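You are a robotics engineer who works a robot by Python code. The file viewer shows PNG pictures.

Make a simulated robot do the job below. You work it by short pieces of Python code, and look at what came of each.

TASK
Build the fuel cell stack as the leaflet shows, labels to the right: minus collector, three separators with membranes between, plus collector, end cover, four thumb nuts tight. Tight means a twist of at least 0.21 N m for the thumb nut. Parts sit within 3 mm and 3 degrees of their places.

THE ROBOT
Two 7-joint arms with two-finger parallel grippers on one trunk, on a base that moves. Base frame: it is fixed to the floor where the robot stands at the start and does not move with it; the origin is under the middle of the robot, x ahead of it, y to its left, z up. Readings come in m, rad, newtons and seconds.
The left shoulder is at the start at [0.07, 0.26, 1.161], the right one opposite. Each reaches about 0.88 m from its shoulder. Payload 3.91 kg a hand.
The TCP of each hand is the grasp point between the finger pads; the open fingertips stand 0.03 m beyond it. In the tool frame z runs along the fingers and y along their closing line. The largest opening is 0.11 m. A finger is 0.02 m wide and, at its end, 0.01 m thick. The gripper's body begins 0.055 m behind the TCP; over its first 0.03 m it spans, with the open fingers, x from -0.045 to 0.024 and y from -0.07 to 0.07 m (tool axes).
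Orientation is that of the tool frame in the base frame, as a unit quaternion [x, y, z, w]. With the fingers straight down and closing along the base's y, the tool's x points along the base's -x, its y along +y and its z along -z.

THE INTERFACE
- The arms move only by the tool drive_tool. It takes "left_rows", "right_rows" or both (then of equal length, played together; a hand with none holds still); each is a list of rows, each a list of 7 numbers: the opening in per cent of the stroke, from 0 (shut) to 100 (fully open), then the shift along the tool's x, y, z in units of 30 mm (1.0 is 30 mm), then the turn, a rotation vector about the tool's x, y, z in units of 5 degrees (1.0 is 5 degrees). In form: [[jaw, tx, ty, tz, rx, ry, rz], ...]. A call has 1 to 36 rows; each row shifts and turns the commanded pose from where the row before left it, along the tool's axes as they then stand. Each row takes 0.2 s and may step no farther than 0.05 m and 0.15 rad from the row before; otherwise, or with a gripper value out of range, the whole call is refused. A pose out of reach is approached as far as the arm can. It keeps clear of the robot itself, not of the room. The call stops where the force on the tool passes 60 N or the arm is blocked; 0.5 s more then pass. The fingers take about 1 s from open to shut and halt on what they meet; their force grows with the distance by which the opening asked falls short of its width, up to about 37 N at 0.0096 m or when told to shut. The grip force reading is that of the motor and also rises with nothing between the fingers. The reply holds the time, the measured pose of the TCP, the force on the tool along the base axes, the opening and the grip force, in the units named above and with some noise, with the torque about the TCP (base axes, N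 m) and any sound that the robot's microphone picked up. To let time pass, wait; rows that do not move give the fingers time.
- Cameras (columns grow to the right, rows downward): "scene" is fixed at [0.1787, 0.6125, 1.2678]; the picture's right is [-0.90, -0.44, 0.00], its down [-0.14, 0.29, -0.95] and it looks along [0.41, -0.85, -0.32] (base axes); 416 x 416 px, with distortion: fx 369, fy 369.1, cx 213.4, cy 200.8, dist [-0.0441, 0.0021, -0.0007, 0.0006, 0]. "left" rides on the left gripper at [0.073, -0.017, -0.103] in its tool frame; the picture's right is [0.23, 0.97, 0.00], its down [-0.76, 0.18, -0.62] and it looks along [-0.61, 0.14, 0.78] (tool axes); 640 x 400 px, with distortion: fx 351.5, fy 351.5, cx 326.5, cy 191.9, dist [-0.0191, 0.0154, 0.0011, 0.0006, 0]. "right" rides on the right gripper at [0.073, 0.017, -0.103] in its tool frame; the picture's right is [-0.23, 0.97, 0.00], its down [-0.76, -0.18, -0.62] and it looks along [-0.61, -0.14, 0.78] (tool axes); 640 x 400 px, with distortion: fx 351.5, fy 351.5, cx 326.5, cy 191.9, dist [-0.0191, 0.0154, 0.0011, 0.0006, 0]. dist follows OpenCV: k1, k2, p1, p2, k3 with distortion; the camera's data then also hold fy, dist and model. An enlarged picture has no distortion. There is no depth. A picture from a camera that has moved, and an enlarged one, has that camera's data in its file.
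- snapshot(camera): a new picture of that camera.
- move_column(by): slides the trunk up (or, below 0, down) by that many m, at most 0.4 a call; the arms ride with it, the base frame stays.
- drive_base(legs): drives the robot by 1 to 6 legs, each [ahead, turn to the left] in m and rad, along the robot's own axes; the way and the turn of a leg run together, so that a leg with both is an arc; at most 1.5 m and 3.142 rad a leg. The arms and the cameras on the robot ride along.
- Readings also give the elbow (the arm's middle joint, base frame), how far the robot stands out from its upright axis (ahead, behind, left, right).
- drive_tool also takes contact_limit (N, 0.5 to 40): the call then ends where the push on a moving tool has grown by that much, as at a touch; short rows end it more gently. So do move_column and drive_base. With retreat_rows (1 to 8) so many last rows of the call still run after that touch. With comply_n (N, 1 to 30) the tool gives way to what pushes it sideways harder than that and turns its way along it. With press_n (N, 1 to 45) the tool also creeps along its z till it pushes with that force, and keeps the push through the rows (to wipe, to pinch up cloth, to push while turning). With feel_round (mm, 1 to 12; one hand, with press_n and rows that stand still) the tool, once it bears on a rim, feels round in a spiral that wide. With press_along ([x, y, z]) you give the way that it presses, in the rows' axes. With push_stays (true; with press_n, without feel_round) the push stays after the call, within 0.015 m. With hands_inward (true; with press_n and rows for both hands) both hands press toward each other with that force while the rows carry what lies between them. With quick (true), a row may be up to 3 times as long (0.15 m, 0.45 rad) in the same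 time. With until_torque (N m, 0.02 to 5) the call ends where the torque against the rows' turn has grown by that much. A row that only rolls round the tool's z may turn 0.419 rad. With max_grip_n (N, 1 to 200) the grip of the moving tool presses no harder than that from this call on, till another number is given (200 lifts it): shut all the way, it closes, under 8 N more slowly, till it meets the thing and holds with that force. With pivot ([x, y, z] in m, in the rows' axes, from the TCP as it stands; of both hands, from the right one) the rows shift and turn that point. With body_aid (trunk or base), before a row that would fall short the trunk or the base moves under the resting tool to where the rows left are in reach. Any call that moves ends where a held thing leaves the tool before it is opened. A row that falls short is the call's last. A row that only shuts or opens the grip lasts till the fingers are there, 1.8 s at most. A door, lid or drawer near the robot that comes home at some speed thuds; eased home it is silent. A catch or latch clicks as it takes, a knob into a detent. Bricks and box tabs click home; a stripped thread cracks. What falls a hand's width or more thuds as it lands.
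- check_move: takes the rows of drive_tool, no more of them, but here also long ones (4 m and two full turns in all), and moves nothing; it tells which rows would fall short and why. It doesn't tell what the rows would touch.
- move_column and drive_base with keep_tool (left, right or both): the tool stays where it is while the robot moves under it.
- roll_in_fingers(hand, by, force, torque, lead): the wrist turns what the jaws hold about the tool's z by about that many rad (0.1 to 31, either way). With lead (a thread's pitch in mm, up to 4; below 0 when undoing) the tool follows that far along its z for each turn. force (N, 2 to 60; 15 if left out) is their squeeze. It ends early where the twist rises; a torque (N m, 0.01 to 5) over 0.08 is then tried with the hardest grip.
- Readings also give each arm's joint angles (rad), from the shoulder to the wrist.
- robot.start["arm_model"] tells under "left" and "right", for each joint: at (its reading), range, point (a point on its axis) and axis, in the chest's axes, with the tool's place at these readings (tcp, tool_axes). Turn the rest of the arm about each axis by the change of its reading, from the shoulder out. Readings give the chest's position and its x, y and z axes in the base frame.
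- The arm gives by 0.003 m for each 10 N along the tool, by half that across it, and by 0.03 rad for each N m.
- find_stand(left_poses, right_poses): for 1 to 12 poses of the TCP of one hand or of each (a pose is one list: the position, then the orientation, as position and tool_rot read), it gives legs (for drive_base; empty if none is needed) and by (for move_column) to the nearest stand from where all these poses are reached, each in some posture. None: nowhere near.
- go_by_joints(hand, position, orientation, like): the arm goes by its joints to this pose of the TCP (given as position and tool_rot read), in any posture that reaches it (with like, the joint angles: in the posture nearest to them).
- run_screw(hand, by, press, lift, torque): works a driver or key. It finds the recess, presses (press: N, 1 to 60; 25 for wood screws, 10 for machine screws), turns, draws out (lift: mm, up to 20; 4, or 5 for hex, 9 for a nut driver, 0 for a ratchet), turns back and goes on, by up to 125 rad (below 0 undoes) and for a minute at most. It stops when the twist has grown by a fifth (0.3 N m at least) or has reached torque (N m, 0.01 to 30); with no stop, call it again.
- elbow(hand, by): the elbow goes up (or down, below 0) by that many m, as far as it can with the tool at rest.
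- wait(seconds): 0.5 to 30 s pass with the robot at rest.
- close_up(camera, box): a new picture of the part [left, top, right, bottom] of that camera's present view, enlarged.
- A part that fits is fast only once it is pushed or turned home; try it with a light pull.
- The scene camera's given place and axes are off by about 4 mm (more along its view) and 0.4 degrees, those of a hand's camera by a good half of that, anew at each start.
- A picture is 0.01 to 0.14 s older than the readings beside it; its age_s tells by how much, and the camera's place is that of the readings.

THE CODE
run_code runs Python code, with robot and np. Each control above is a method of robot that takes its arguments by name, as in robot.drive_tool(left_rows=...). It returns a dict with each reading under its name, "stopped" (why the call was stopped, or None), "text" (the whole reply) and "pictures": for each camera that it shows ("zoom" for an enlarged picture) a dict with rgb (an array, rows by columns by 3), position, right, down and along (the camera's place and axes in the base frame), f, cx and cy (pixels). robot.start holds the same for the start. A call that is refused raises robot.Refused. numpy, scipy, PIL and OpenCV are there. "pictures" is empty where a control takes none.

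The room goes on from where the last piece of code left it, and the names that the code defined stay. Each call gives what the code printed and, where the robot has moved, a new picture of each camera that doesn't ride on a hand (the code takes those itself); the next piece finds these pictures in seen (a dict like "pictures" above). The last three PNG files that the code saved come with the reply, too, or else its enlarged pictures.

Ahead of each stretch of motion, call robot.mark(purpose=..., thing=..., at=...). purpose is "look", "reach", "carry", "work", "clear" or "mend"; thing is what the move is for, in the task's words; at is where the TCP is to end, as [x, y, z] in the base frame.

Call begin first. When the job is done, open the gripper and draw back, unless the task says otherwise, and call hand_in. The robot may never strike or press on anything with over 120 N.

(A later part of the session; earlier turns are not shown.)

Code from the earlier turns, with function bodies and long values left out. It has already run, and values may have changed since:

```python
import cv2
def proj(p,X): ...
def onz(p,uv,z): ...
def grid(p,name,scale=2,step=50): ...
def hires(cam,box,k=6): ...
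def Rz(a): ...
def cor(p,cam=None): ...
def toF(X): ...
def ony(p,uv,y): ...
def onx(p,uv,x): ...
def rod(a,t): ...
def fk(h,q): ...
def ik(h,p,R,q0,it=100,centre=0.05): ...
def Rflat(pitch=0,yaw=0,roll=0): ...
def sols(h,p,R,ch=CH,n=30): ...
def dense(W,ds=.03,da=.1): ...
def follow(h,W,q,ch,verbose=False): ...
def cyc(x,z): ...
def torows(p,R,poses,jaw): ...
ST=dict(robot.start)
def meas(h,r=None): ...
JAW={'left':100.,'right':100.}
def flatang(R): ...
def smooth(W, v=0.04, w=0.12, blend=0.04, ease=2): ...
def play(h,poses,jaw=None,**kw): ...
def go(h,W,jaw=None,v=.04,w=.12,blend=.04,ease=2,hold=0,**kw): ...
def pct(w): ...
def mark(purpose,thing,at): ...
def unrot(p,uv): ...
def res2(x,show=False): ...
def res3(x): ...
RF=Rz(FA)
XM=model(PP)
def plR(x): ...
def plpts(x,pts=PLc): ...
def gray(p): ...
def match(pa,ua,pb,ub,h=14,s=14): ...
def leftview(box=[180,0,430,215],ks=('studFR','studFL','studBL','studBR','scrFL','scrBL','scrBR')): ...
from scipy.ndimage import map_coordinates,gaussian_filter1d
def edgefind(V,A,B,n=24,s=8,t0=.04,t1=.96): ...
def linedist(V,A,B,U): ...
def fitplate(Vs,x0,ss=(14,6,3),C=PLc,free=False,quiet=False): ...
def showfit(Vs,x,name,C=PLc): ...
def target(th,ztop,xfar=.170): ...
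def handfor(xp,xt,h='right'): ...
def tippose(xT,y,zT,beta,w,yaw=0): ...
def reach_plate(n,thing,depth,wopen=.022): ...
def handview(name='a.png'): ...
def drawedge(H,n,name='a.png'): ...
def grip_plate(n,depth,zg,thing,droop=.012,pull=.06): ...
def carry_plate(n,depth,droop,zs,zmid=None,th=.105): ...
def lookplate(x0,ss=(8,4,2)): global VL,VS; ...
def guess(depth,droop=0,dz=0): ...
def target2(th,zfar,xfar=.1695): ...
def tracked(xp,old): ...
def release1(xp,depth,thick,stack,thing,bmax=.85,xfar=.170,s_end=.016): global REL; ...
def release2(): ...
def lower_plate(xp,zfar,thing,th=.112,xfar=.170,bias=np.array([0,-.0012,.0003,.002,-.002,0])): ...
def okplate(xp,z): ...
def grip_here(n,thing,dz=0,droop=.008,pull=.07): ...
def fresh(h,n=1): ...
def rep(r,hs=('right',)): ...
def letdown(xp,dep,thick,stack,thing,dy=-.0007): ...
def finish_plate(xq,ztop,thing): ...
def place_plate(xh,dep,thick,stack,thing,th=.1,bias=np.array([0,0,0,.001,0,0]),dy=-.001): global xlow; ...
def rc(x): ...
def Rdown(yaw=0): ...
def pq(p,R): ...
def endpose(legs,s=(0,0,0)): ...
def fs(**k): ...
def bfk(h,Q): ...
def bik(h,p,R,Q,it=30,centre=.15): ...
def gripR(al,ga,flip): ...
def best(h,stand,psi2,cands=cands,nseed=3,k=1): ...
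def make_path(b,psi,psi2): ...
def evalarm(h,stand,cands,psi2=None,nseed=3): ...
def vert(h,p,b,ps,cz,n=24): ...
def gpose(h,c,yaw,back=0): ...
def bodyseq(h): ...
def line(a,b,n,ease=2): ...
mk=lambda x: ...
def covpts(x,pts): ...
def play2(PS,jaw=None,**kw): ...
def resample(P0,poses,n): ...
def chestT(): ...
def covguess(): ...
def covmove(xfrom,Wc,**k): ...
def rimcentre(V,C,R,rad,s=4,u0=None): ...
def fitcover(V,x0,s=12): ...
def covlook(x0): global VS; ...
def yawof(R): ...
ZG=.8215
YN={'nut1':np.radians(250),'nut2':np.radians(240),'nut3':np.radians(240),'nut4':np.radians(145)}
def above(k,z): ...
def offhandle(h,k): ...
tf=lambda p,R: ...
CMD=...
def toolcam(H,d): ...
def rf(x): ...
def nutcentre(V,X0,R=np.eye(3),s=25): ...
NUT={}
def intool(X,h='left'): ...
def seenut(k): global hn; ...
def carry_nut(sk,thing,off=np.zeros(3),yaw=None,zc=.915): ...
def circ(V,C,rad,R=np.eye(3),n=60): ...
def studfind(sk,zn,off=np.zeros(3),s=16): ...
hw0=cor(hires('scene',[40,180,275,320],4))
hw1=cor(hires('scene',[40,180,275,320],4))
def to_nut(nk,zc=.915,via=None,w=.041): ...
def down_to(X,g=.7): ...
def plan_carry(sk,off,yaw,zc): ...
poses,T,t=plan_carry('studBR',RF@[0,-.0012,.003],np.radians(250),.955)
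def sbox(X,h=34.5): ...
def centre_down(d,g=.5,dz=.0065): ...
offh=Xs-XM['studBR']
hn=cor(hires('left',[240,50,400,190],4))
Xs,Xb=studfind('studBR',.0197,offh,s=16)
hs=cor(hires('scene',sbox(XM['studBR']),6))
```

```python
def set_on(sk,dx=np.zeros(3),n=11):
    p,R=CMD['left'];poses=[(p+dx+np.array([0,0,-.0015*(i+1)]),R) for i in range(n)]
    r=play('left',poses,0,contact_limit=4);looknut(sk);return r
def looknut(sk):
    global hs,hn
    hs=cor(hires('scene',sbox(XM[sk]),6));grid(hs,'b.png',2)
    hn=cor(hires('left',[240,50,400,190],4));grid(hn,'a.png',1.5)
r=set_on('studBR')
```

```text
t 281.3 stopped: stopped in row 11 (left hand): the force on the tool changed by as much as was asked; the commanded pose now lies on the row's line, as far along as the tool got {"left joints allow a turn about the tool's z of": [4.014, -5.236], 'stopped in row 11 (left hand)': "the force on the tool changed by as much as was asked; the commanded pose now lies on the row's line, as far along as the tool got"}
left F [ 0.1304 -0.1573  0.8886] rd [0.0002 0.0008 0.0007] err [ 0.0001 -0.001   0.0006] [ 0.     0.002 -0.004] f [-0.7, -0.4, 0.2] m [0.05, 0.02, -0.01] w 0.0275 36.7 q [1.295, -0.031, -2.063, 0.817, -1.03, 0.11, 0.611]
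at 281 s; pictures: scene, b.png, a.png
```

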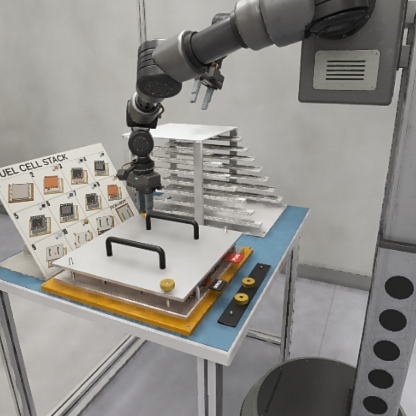

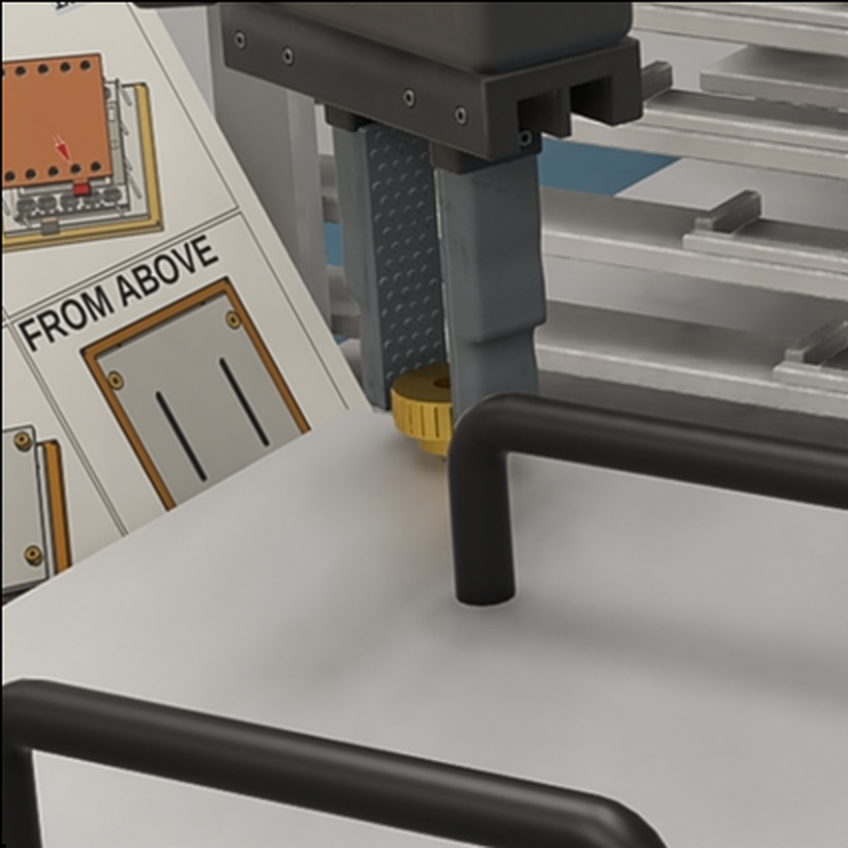

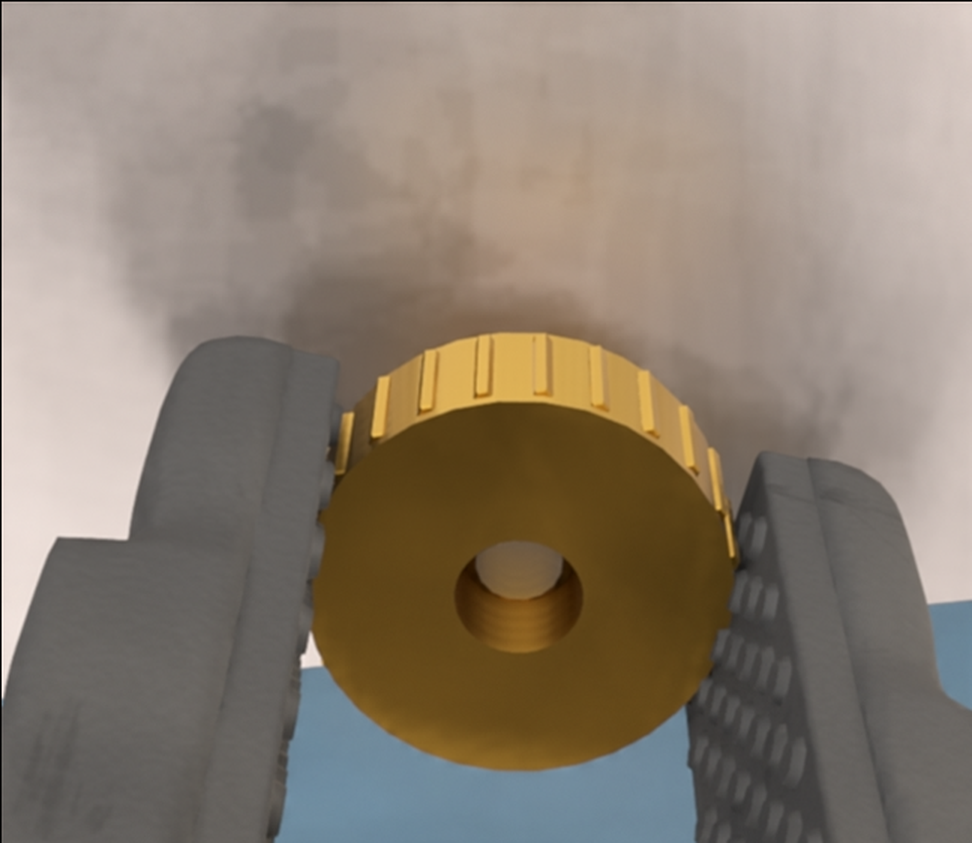

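```python
def tighten(sk,by=30):
    p,R=meas('left');mark('work','thumb nut',[p[0],p[1],.883])
    r=robot.roll_in_fingers(hand='left',by=by,force=15,torque=.3,lead=1.25)
    print('\n'.join(r['text'].split('\n')[-4:]));rep(r,('left',));CMD['left']=meas('left');looknut(sk);print('yaw',np.degrees(yawof(meas('left')[1])),'elbow',ST['left_elbow']);return r
r=tighten('studBR')
```

```text
chest axes: [[0.9998, 0.0174, -0.0003], [-0.0174, 0.9998, 0.0002], [0.0003, -0.0002, 1.0]]
fingers rolled: 24.068
strokes: 11
stopped: the twist at the wrist rose to the torque asked for
t 345.2 stopped: the twist at the wrist rose to the torque asked for {'left_mean force': [-0.41, -0.06, 0.19], 'right_mean force': [0.26, -0.16, -0.01], 'fingers rolled': 24.068, 'strokes': 11}
left F [ 0.1293 -0.1577  0.8818] rd [ 0.0007 -0.0002  0.0002] err [-0.0012 -0.0004 -0.0068] [ 0.006 -0.004 -0.018] f [-0.5, 0.0, 0.6] m [0.01, -0.03, -0.01] w 0.0433 0.2 q [1.098, -0.019, -1.398, 0.597, -1.257, -0.407, 0.157]
yaw [-111.2689    0.3887   -0.0097] elbow [0.6452, -0.1084, 1.2201]
at 345 s; pictures: scene, b.png, a.png
```

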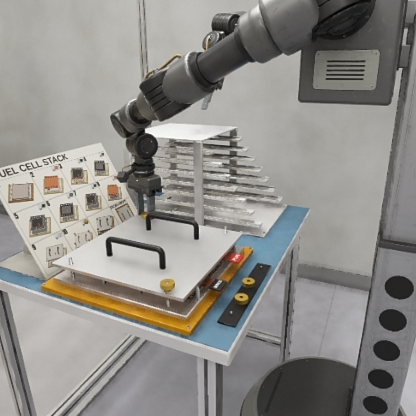

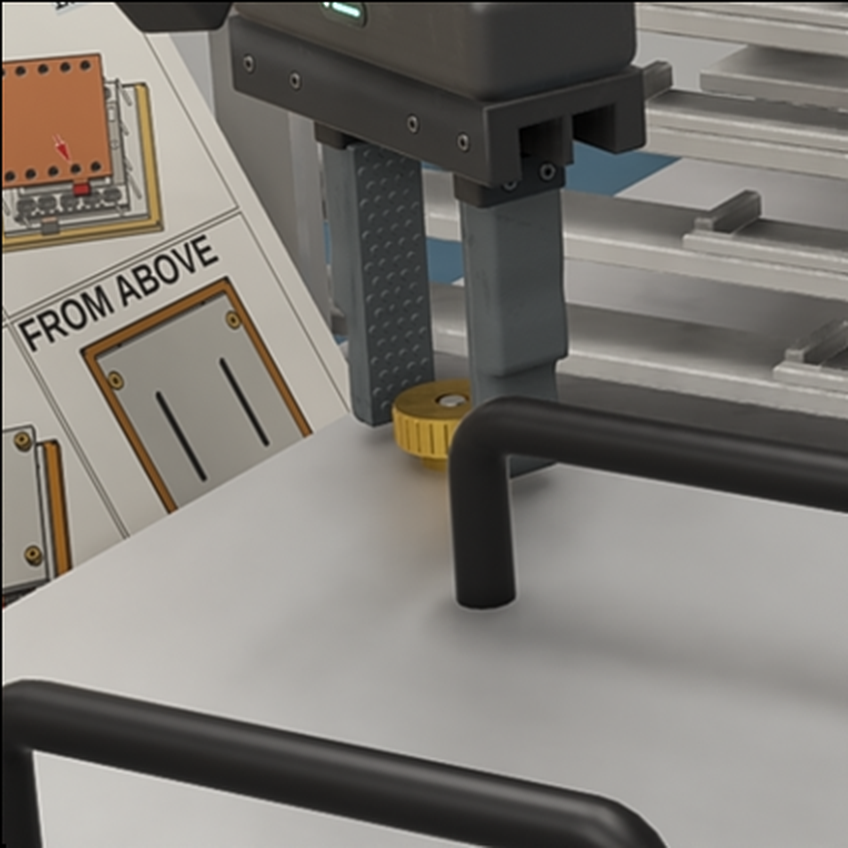

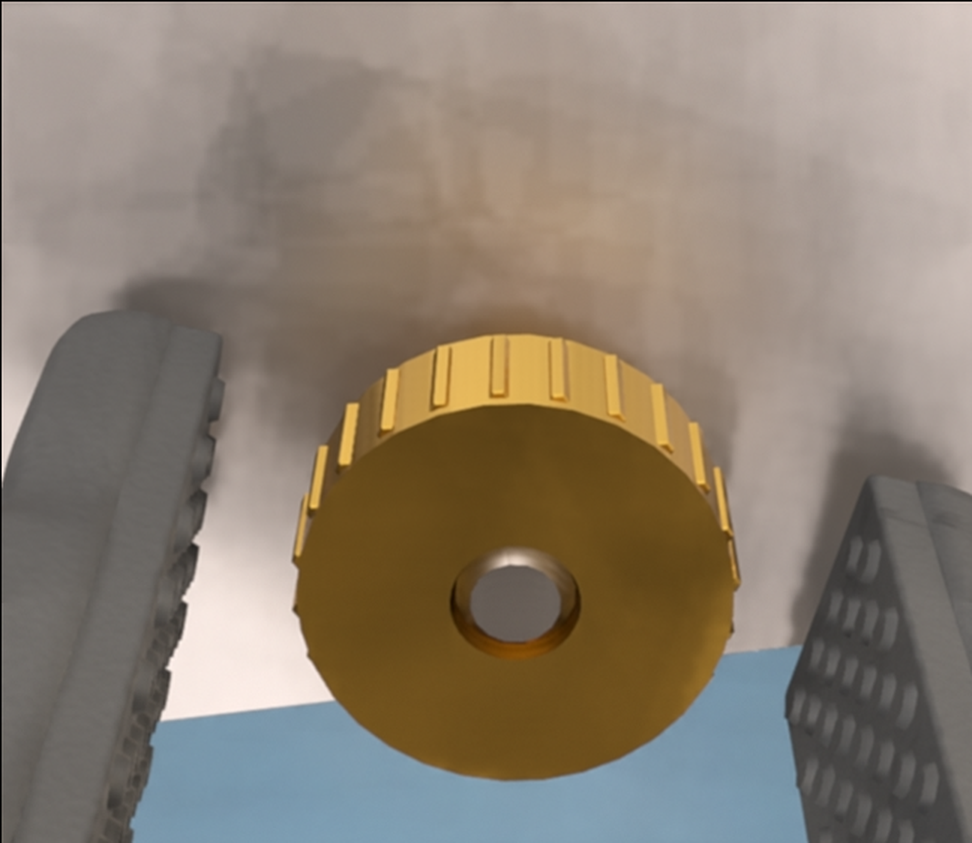

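```python
hw2=cor(hires('scene',[40,180,275,320],4))
def shift(Va,Vb,X,h=14):
    u=proj(Va,X)[0];u0,v0=int(u[0]),int(u[1]);a=gray(Va)[v0-h:v0+h,u0-h:u0+h].astype(np.float32);gb=gray(Vb).astype(np.float32)
    yy,xx=np.mgrid[v0-h:v0+h,u0-h:u0+h]
    from scipy.optimize import least_squares
    a=cv2.GaussianBlur(gray(Va).astype(np.float32),(0,0),.8)[v0-h:v0+h,u0-h:u0+h];gb=cv2.GaussianBlur(gb,(0,0),.8)
    s=least_squares(lambda x:(x[2]*map_coordinates(gb,[yy+x[1],xx+x[0]],order=3,output=float)+x[3]-a).ravel(),[0.1,0.1,1,0],diff_step=1e-2,x_scale=[1,1,.1,10]).x
    dist=(X-Va['position'])@Va['along'];return (s[:2]*dist/Va['f']*1000).round(2)
PTS={'covFL':(876,726),'covBL':(80,516),'covFR':(1232,322),'hL':(425,355),'hR':(955,350),'scrFR':(1278,413),'scrBL':(28,631),'plus':(1195,468),'minus':(1083,628)}
for k,u in PTS.items():
    X=onz(hw0,np.array(u)/1.5,.845);print(k,toF(X).round(3),shift(hw0,hw1,X),shift(hw0,hw2,X))
HNB={}
HNB['BR']=cor(hires('left',[273,117,379,183],6));grid(HNB['BR'],'a.png',2)
grid(cor(hires('scene',[135,235,204,304],6)),'b.png',2);grid(hw2,'c.png',1.5)
```

```text
covFL [-0.176  0.173  0.845] [0.04 0.04] [ 0.15 -0.36]
covBL [0.171 0.174 0.845] [-0.01 -0.  ] [-0.01 -0.04]
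covFR [-0.173 -0.175  0.845] [-0.63 -0.21] [-0.06 -0.01]
hL [0.145 0.003 0.845] [-0.17 -0.28] [ 0.03 -0.15]
hR [-0.07  -0.097  0.845] [-0.03 -0.9 ] [0.05 0.07]
scrFR [-0.223 -0.095  0.845] [-0.01  0.  ] [-0.02  0.  ]
scrBL [0.123 0.242 0.845] [-0. -0.] [-0. -0.]
plus [-0.208 -0.035  0.845] [ 0.04 -0.26] [ 0.03 -0.17]
minus [-0.214  0.092  0.845] [0.   0.01] [0.   0.02]
at 345 s; pictures: a.png, b.png, c.png
```

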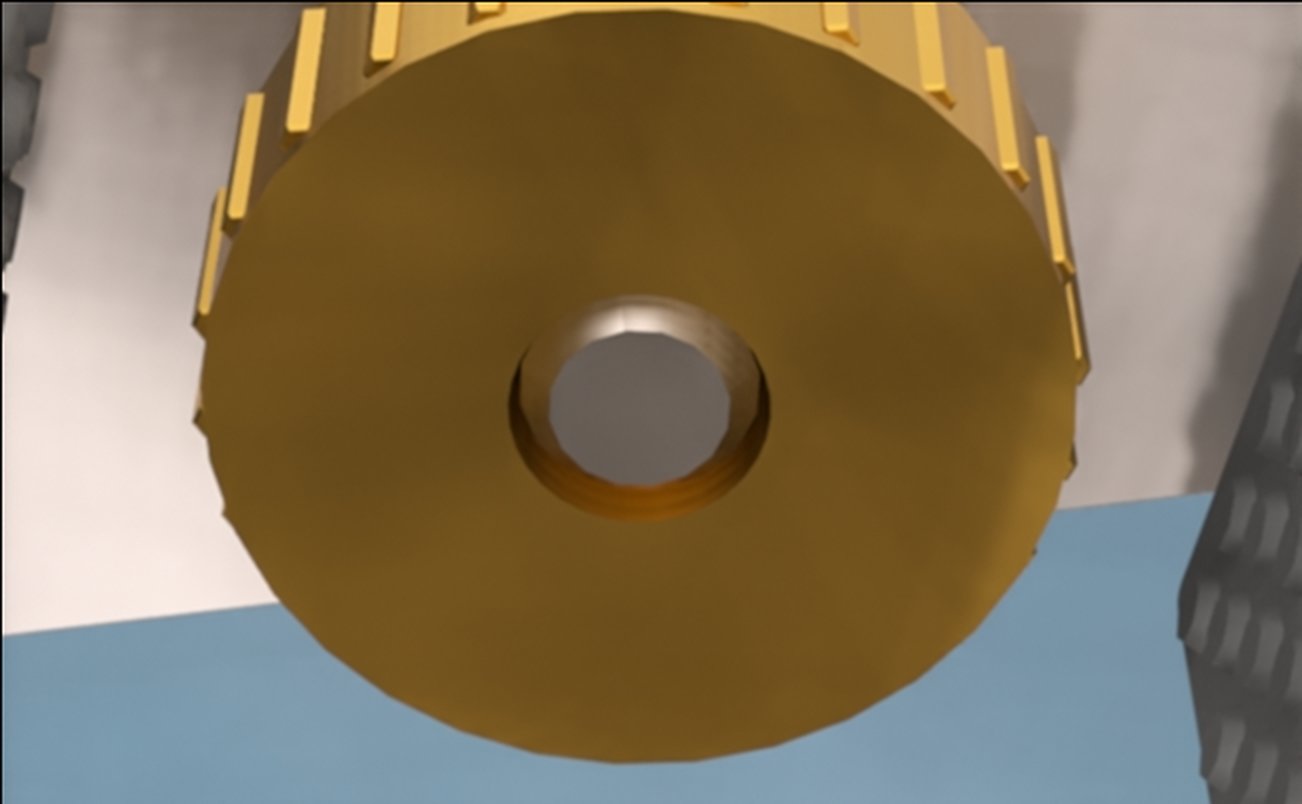

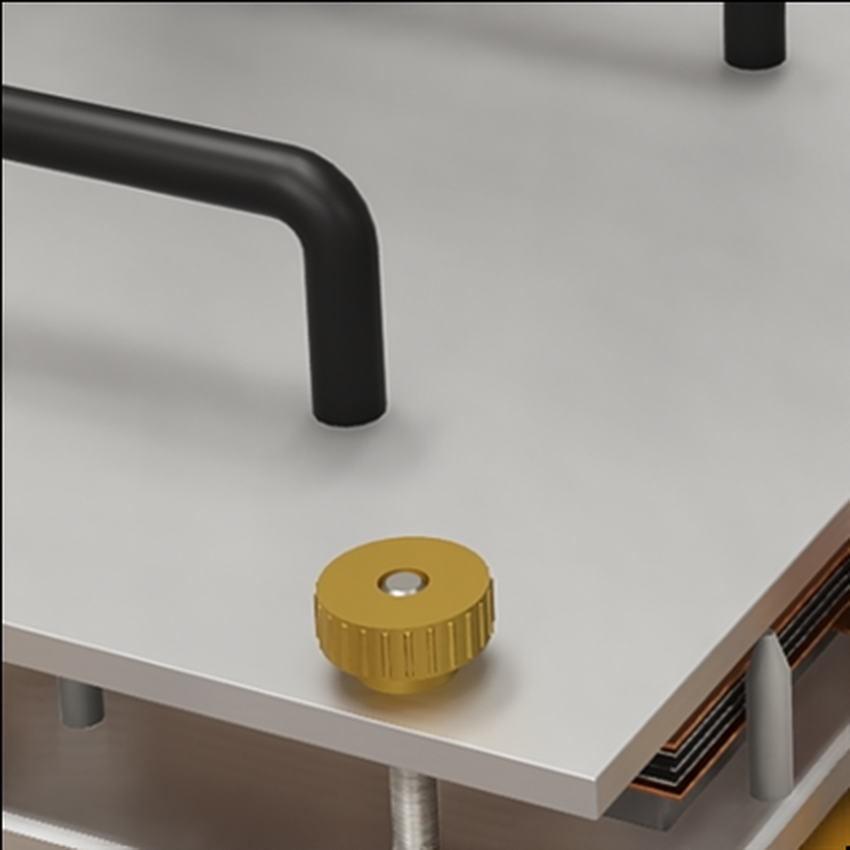

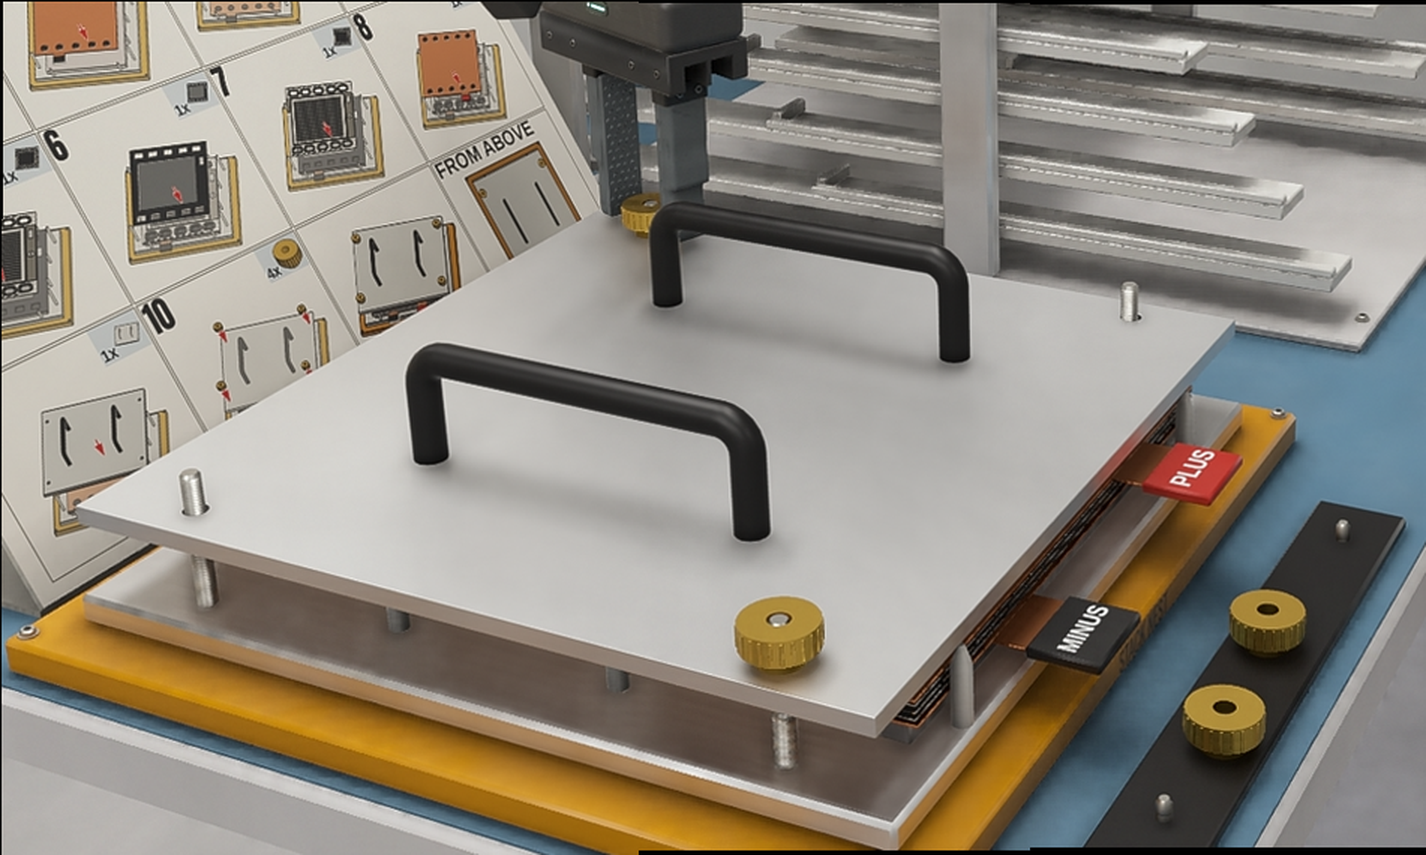

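```python
def to_nut(nk,zc=.915,via=None,w=.041,bl0=.012):
    CMD['left']=meas('left');p,R=CMD['left'];Rn=Rdown(yawof(R)[0]);R2=Rdown(YN[nk]);X=NUT[nk]
    T=np.array([X[0],X[1],.850]);j0=pct(ST['left_width'])
    W=[(np.array([p[0],p[1],zc]),Rn)]+(via or [])+[(np.array([T[0],T[1],min(zc,.94)]),R2),(T,R2)]
    poses=smooth([CMD['left']]+W,v=.033,blend=[bl0]+[.05]*(len(W)-2));jaw=np.r_[[j0]*4,np.full(len(poses)-4,pct(w))]
    t=robot.check_move(left_rows=torows(*CMD['left'],poses,jaw))['text'];print(len(poses),t)
    return poses,jaw,T,t
NUT['nut2']=NUT['nut2']+RF@[.0003,.0008,0]
poses,jaw,T,t=to_nut('nut2',zc=.96,w=.040,bl0=.035)
for q in poses: print(toF(q[0]),round(np.degrees(yawof(q[1])[0])))
assert t.startswith('every')
mark('reach','thumb nut',[T[0],T[1],ZG])
r=play('left',poses+[poses[-1]],np.r_[jaw,jaw[-1]])
X2=seenut('nut2')
grid(cor(hires('scene',[200,250,269,319],6)),'b.png',2)
```

```text
21 every row is in reach
[ 0.1293 -0.1577  0.8925] -111
[ 0.1293 -0.1577  0.9138] -111
[ 0.1266 -0.1562  0.9426] -111
[ 0.1119 -0.148   0.957 ] -112
[ 0.0858 -0.1336  0.9577] -113
[ 0.0579 -0.1181  0.9563] -114
[ 0.0299 -0.1026  0.9548] -115
[ 0.002  -0.0871  0.9534] -116
[-0.026  -0.0716  0.9519] -117
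[-0.0539 -0.0561  0.9505] -118
[-0.0818 -0.0406  0.949 ] -119
[-0.1098 -0.0251  0.9475] -120
[-0.1377 -0.0096  0.9461] -121
[-0.1657  0.0059  0.9446] -122
[-0.1936  0.0214  0.9432] -123
[-0.2213  0.0368  0.9415] -124
[-0.2421  0.0483  0.9322] -125
[-0.253   0.0543  0.9121] -125
[-0.2547  0.0553  0.882 ] -125
[-0.2547  0.0553  0.8607] -125
[-0.2547  0.0553  0.85  ] -125
t 349.8 stopped: None {"left joints allow a turn about the tool's z of": [3.491, -2.443]}
left F [-0.2516  0.0576  0.8524] rd [-0.0004 -0.0012 -0.0002] err [0.003  0.0024 0.0024] [ 0.003  0.002 -0.002] f [-0.4, 0.1, -0.1] m [0.03, 0.05, 0.03] w 0.0405 0.0 q [0.848, 0.866, -2.012, 2.189, -0.883, -0.925, 0.492]
nut2 [-0.2545  0.0557  0.8024] in tool [-0.0033 -0.0011  0.05  ]
at 350 s; pictures: scene, a.png, b.png
```

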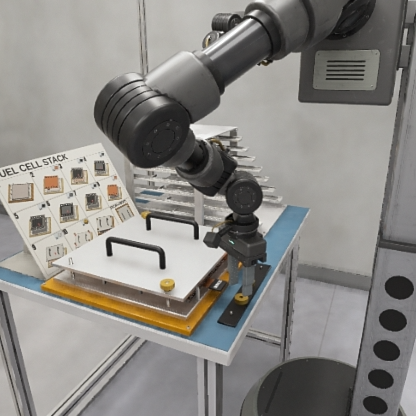

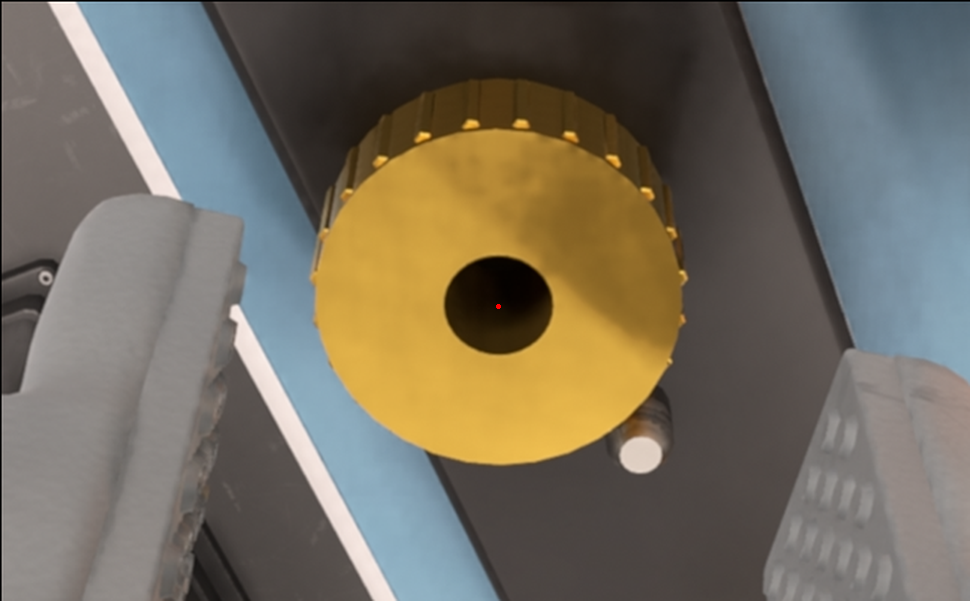

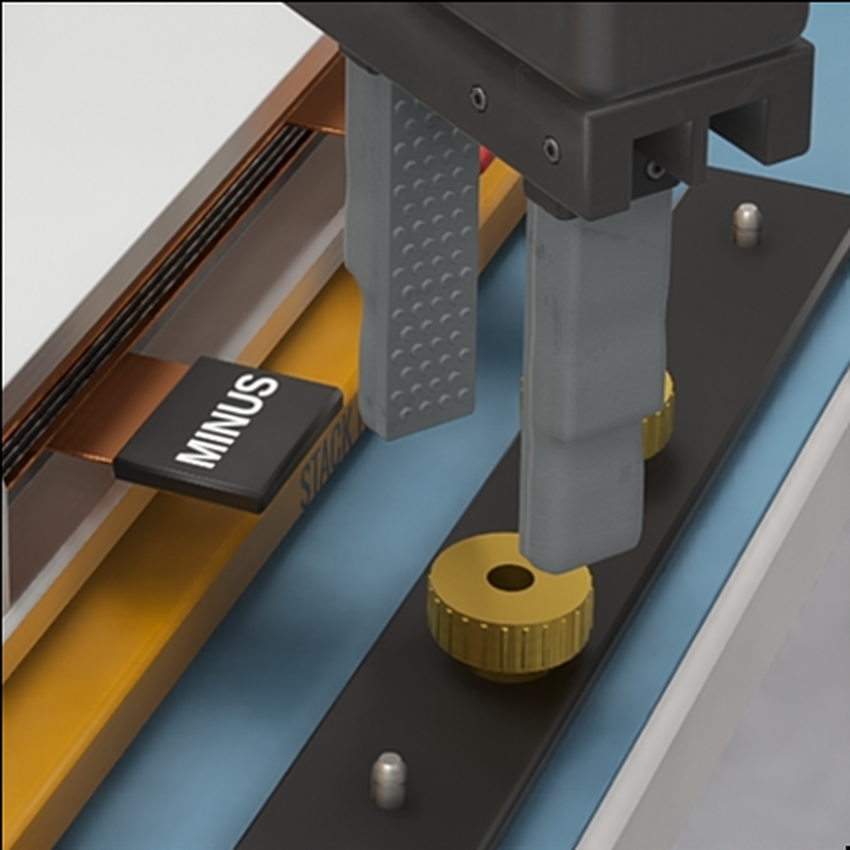

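```python
def down_to(X,g=.7,dyaw=0,dz=0):
    p,R=meas('left');pc,Rc=CMD['left'];Xg=X-R[:,2]*.019;d=Xg-p;T=pc+np.array([g*d[0],g*d[1],ZG+dz-p[2]])
    return play('left',[(pc+(T-pc)*np.array([a,a,b]),Rz(a*dyaw)@Rc) for a,b in((.5,.25),(1,.6),(1,.87),(1,1),(1,1))])
r=down_to(X2,.75,np.radians(7),.0003);NUT['nut2']=X2;X2b=seenut('nut2')
grid(cor(hires('scene',[200,250,269,319],6)),'b.png',2)
```

```text
t 351.0 stopped: None {"left joints allow a turn about the tool's z of": [3.491, -2.618]}
left F [-0.2569  0.0547  0.8189] rd [ 0.0003 -0.0006  0.0008] err [-0.      0.0009 -0.0004] [ 0.004  0.002 -0.006] f [-0.6, -0.1, -0.4] m [-0.03, 0.01, -0.02] w 0.0405 0.1 q [0.759, 0.853, -1.988, 2.08, -0.747, -0.922, 0.456]
nut2 [-0.2553  0.0558  0.8024] in tool [0.0017 0.0009 0.0166]
at 351 s; pictures: scene, a.png, b.png
```

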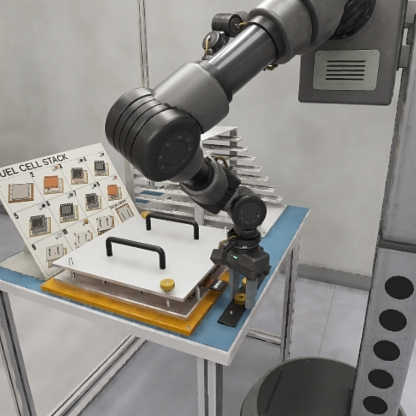

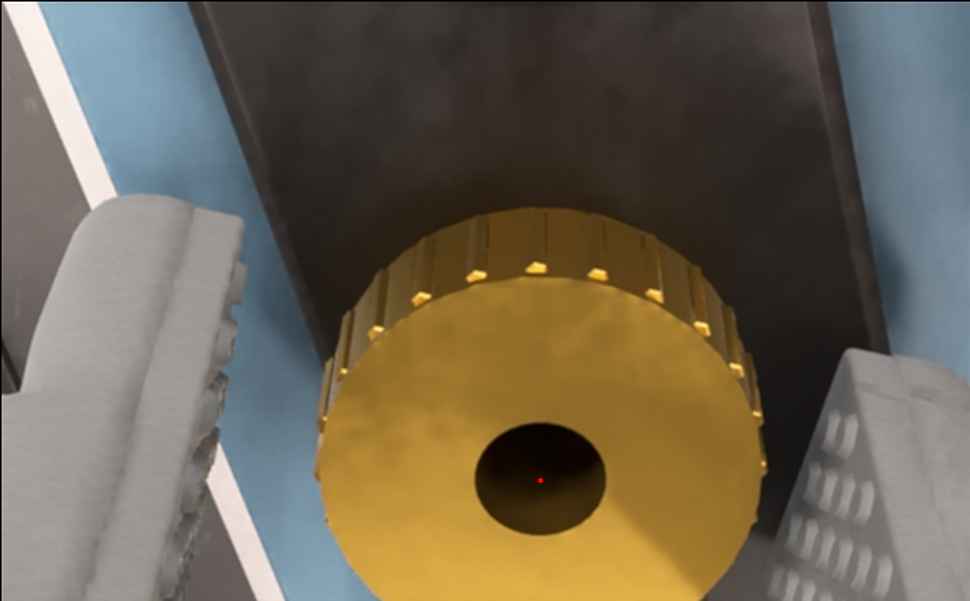

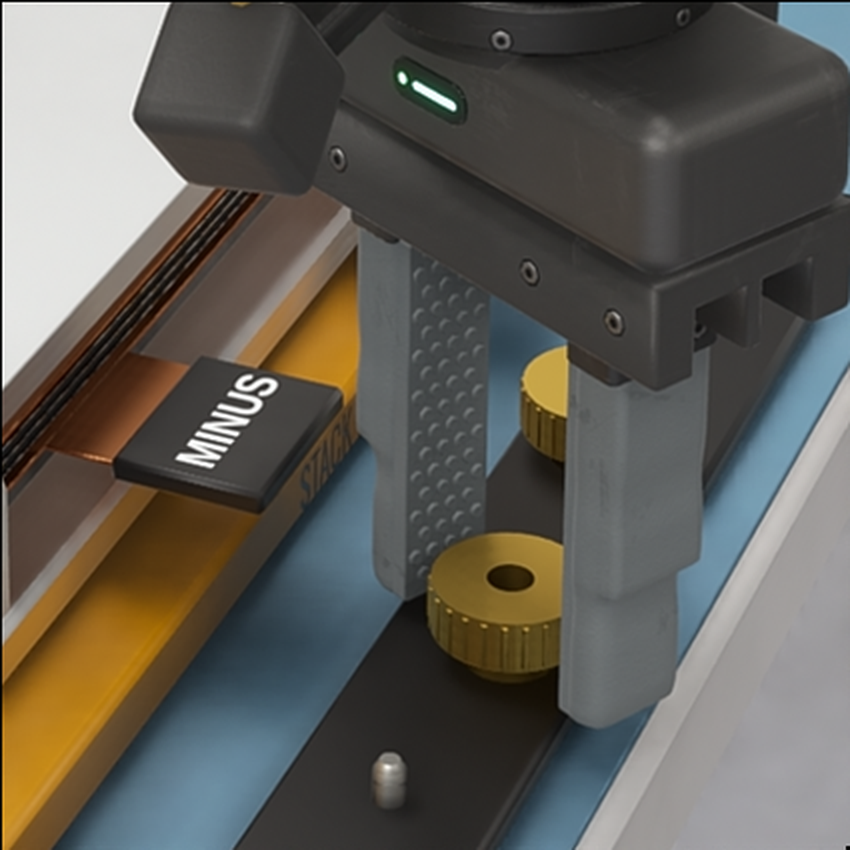

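```python
p,R=meas('left');pc,Rc=CMD['left'];d=R@np.array([.0017,.0008,-.0026])
r=play('left',[(pc+d,Rc)]*3,[JAW['left'],JAW['left'],0])
hn=cor(hires('left',[240,50,400,190],4));grid(hn,'a.png',1.5)
p,R=meas('left');un=rimcentre(hn,p+R@[0,0,.019],R,.0044,20);Xn=onz(hn,un,.8024);print('nut in tool',intool(Xn));ZN=intool(Xn)[2]
poses,T,t=plan_carry('studBL',RF@[0,-.0012,.003],np.radians(280),.955)
for q in poses: print(toF(q[0]),round(np.degrees(yawof(q[1])[0])))
```

```text
t 352.2 stopped: None {'left_mean force': [0.07, -0.22, 0.21], 'right_mean force': [-0.11, 0.04, 0.11], "left joints allow a turn about the tool's z of": [3.491, -2.618]}
left F [-0.2554  0.0561  0.821 ] rd [ 0.0002 -0.0011  0.0002] err [-0.0001  0.0012 -0.001 ] [ 0.003  0.004 -0.006] f [1.2, 0.4, 0.3] m [0.0, -0.01, 0.0] w 0.0278 37.2 q [0.764, 0.859, -1.986, 2.086, -0.75, -0.92, 0.454]
nut in tool [ 0.0001 -0.0001  0.0186]
22 every row is in reach
[-0.2554  0.0549  0.8315] -118
[-0.2554  0.0549  0.8507] -118
[-0.2554  0.0549  0.8795] -118
[-0.2553  0.0549  0.9082] -118
[-0.2504  0.0562  0.9319] -118
[-0.2375  0.0595  0.9473] -117
[-0.2166  0.065   0.9544] -114
[-0.1893  0.072   0.955 ] -111
[-0.1615  0.0793  0.955 ] -109
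[-0.1336  0.0865  0.955 ] -106
[-0.1058  0.0937  0.955 ] -103
[-0.078   0.1009  0.955 ] -101
[-0.0501  0.1081  0.955 ] -98
[-0.0223  0.1153  0.955 ] -95
[0.0056 0.1225 0.955 ] -92
[0.0334 0.1298 0.955 ] -90
[0.0612 0.137  0.955 ] -87
[0.0891 0.1442 0.955 ] -84
[0.1161 0.1512 0.9542] -81
[0.1295 0.1547 0.9392] -80
[0.13   0.1548 0.9206] -80
[0.13   0.1548 0.911 ] -80
at 352 s; pictures: scene, a.png
```

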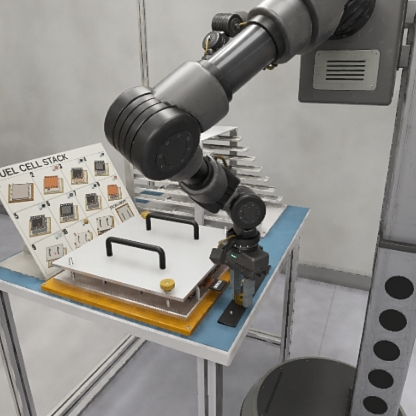

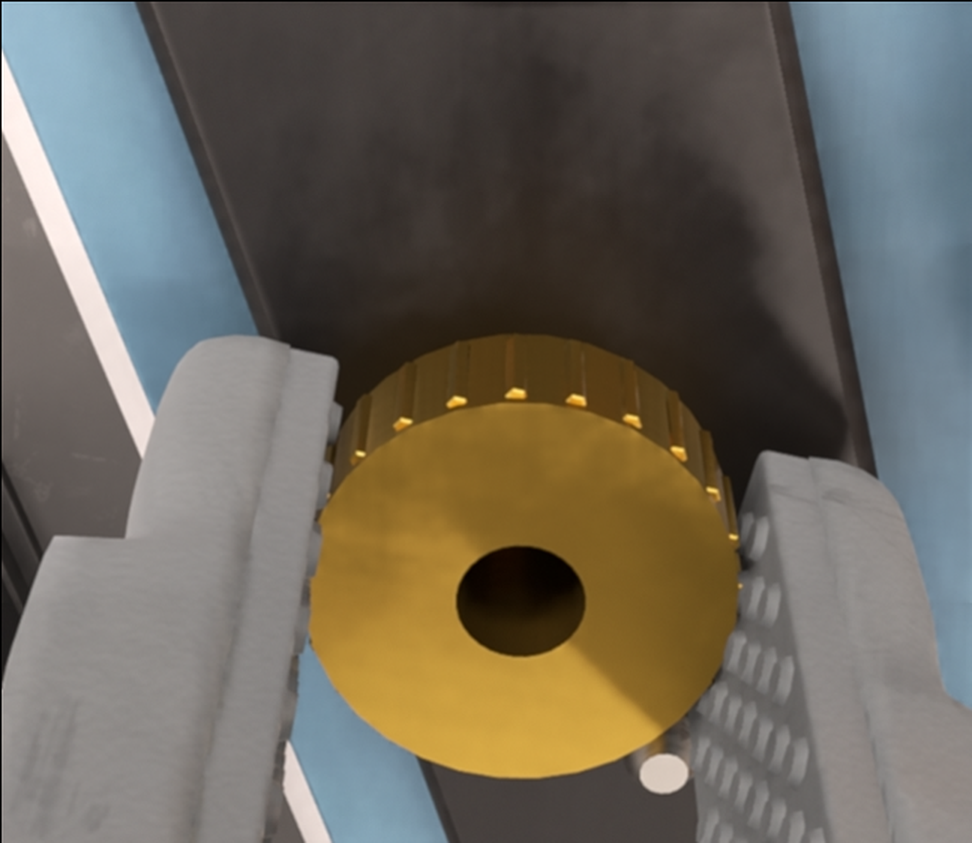

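```python
assert t.startswith('every')
mark('carry','thumb nut',[T[0],T[1],.888])
r=play('left',poses+[poses[-1]]*2,0)
hn=cor(hires('left',[240,50,400,190],4))
Xs,Xb=studfind('studBL',ZN,RF@[0,-.0012,0],s=30)
hs=cor(hires('scene',sbox(XM['studBL']),6));grid(hs,'b.png',2)
```

```text
t 357.1 stopped: None {'left_mean force': [0.31, 0.45, -1.07], 'right_mean force': [-0.14, -0.05, 0.02], "left joints allow a turn about the tool's z of": [4.014, -2.793]}
left F [0.1312 0.1552 0.9101] rd [-0.0002 -0.0001 -0.0002] err [ 0.0012  0.0004 -0.0009] [-0.002 -0.005 -0.004] f [-0.3, 0.4, -0.4] m [0.03, -0.02, 0.01] w 0.0278 37.4 q [1.302, 0.609, -1.902, 1.011, -1.038, 0.058, 0.644]
nut in tool [ 0.0001 -0.0002  0.0186] stud (hand frame) - model [ 0.0003 -0.0017  0.    ] stud - nut bottom [-0.001  -0.0009 -0.0106]
at 357 s; pictures: scene, a.png, b.png
```

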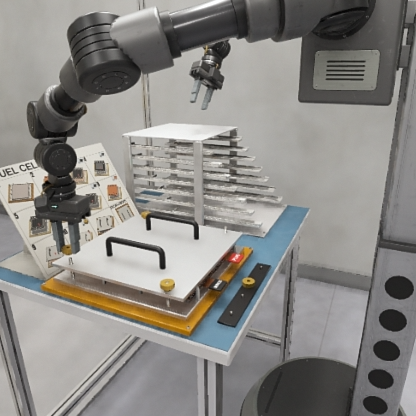

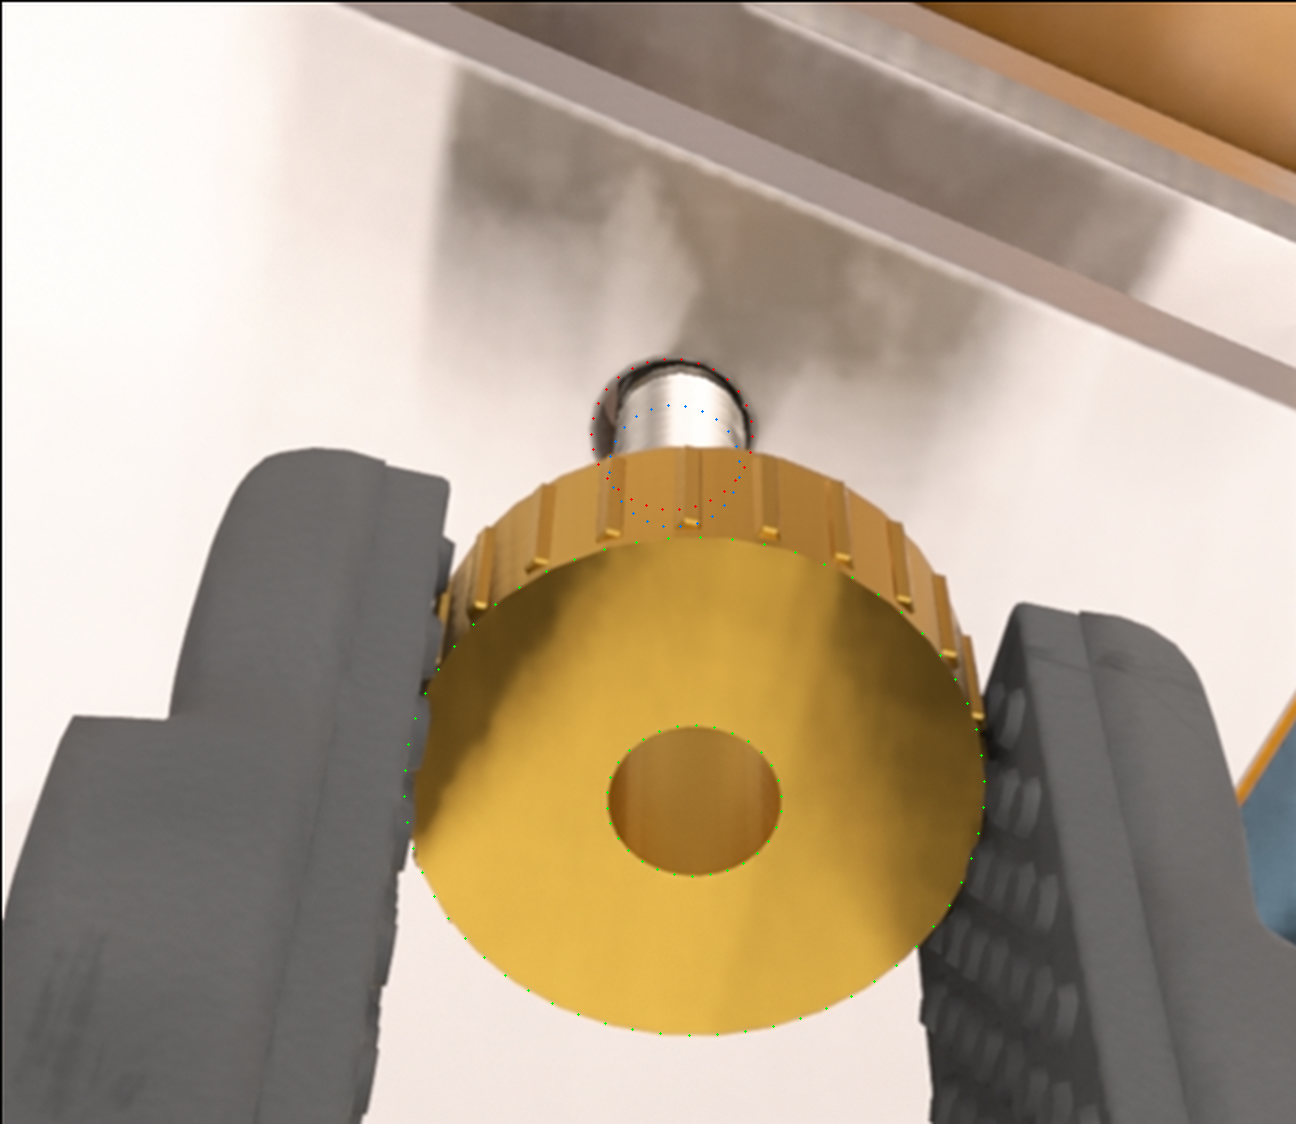

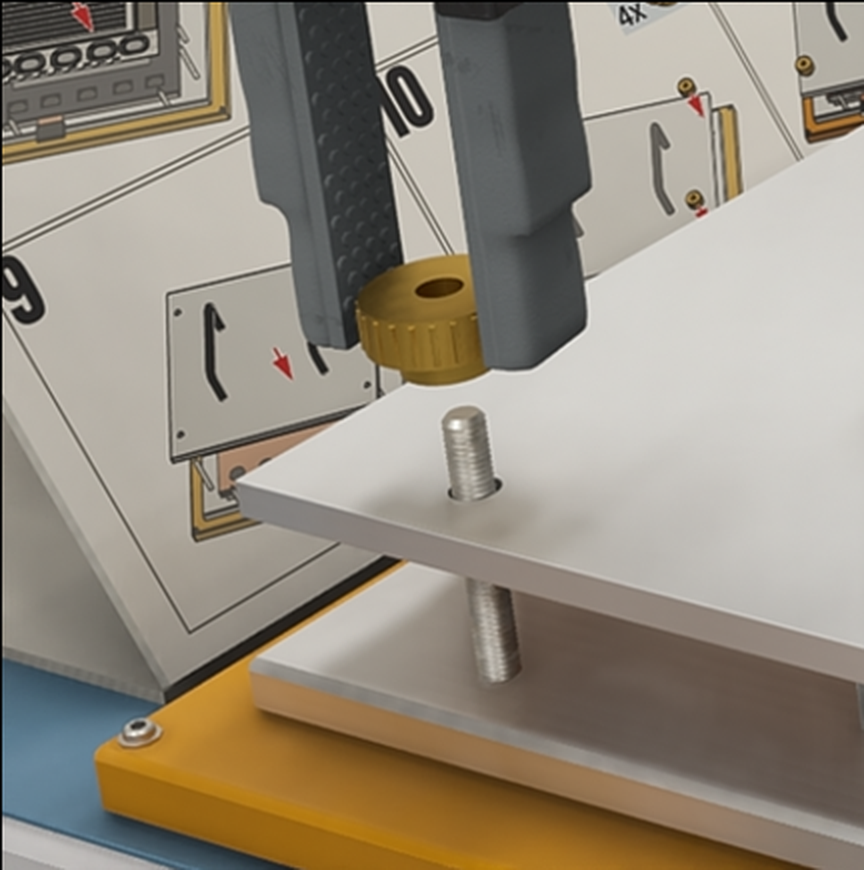

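```python
r=centre_down(RF@[0,-.0005,0],g=1,dz=.008)
offh=Xs-XM['studBL']
hn=cor(hires('left',[240,50,400,190],4))
Xs,Xb=studfind('studBL',ZN,offh,s=20)
d=Xs-Xb
if np.linalg.norm(d[:2])<.0008:
    r=set_on('studBL',n=12)
else:
    hs=cor(hires('scene',sbox(XM['studBL']),6));grid(hs,'b.png',2)
```

```text
t 358.0 stopped: None {"left joints allow a turn about the tool's z of": [4.014, -2.793]}
left F [0.1313 0.1538 0.9017] rd [-0.0007  0.001   0.0003] err [ 0.0013 -0.0004 -0.0013] [-0.003 -0.004 -0.006] f [-0.7, 0.2, -1.2] m [-0.02, -0.01, 0.0] w 0.0278 37.3 q [1.288, 0.602, -1.902, 0.997, -1.026, 0.058, 0.639]
nut in tool [ 0.0001 -0.0001  0.0186] stud (hand frame) - model [ 0.0009 -0.0021  0.    ] stud - nut bottom [-0.0003  0.0001 -0.0021]
t 360.4 stopped: stopped in row 10 (left hand): the force on the tool changed by as much as was asked; the commanded pose now lies on the row's line, as far along as the tool got {"left joints allow a turn about the tool's z of": [4.014, -2.793], 'stopped in row 10 (left hand)': "the force on the tool changed by as much as was asked; the commanded pose now lies on the row's line, as far along as the tool got"}
left F [0.1313 0.1544 0.8913] rd [0.001  0.0002 0.0012] err [0.0013 0.0001 0.0063] [-0.002  0.    -0.004] f [-2.1, 0.6, -1.3] m [-0.02, 0.07, -0.02] w 0.0278 37.4 q [1.267, 0.578, -1.908, 0.941, -1.014, 0.077, 0.618]
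at 360 s; pictures: scene, b.png, a.png
```

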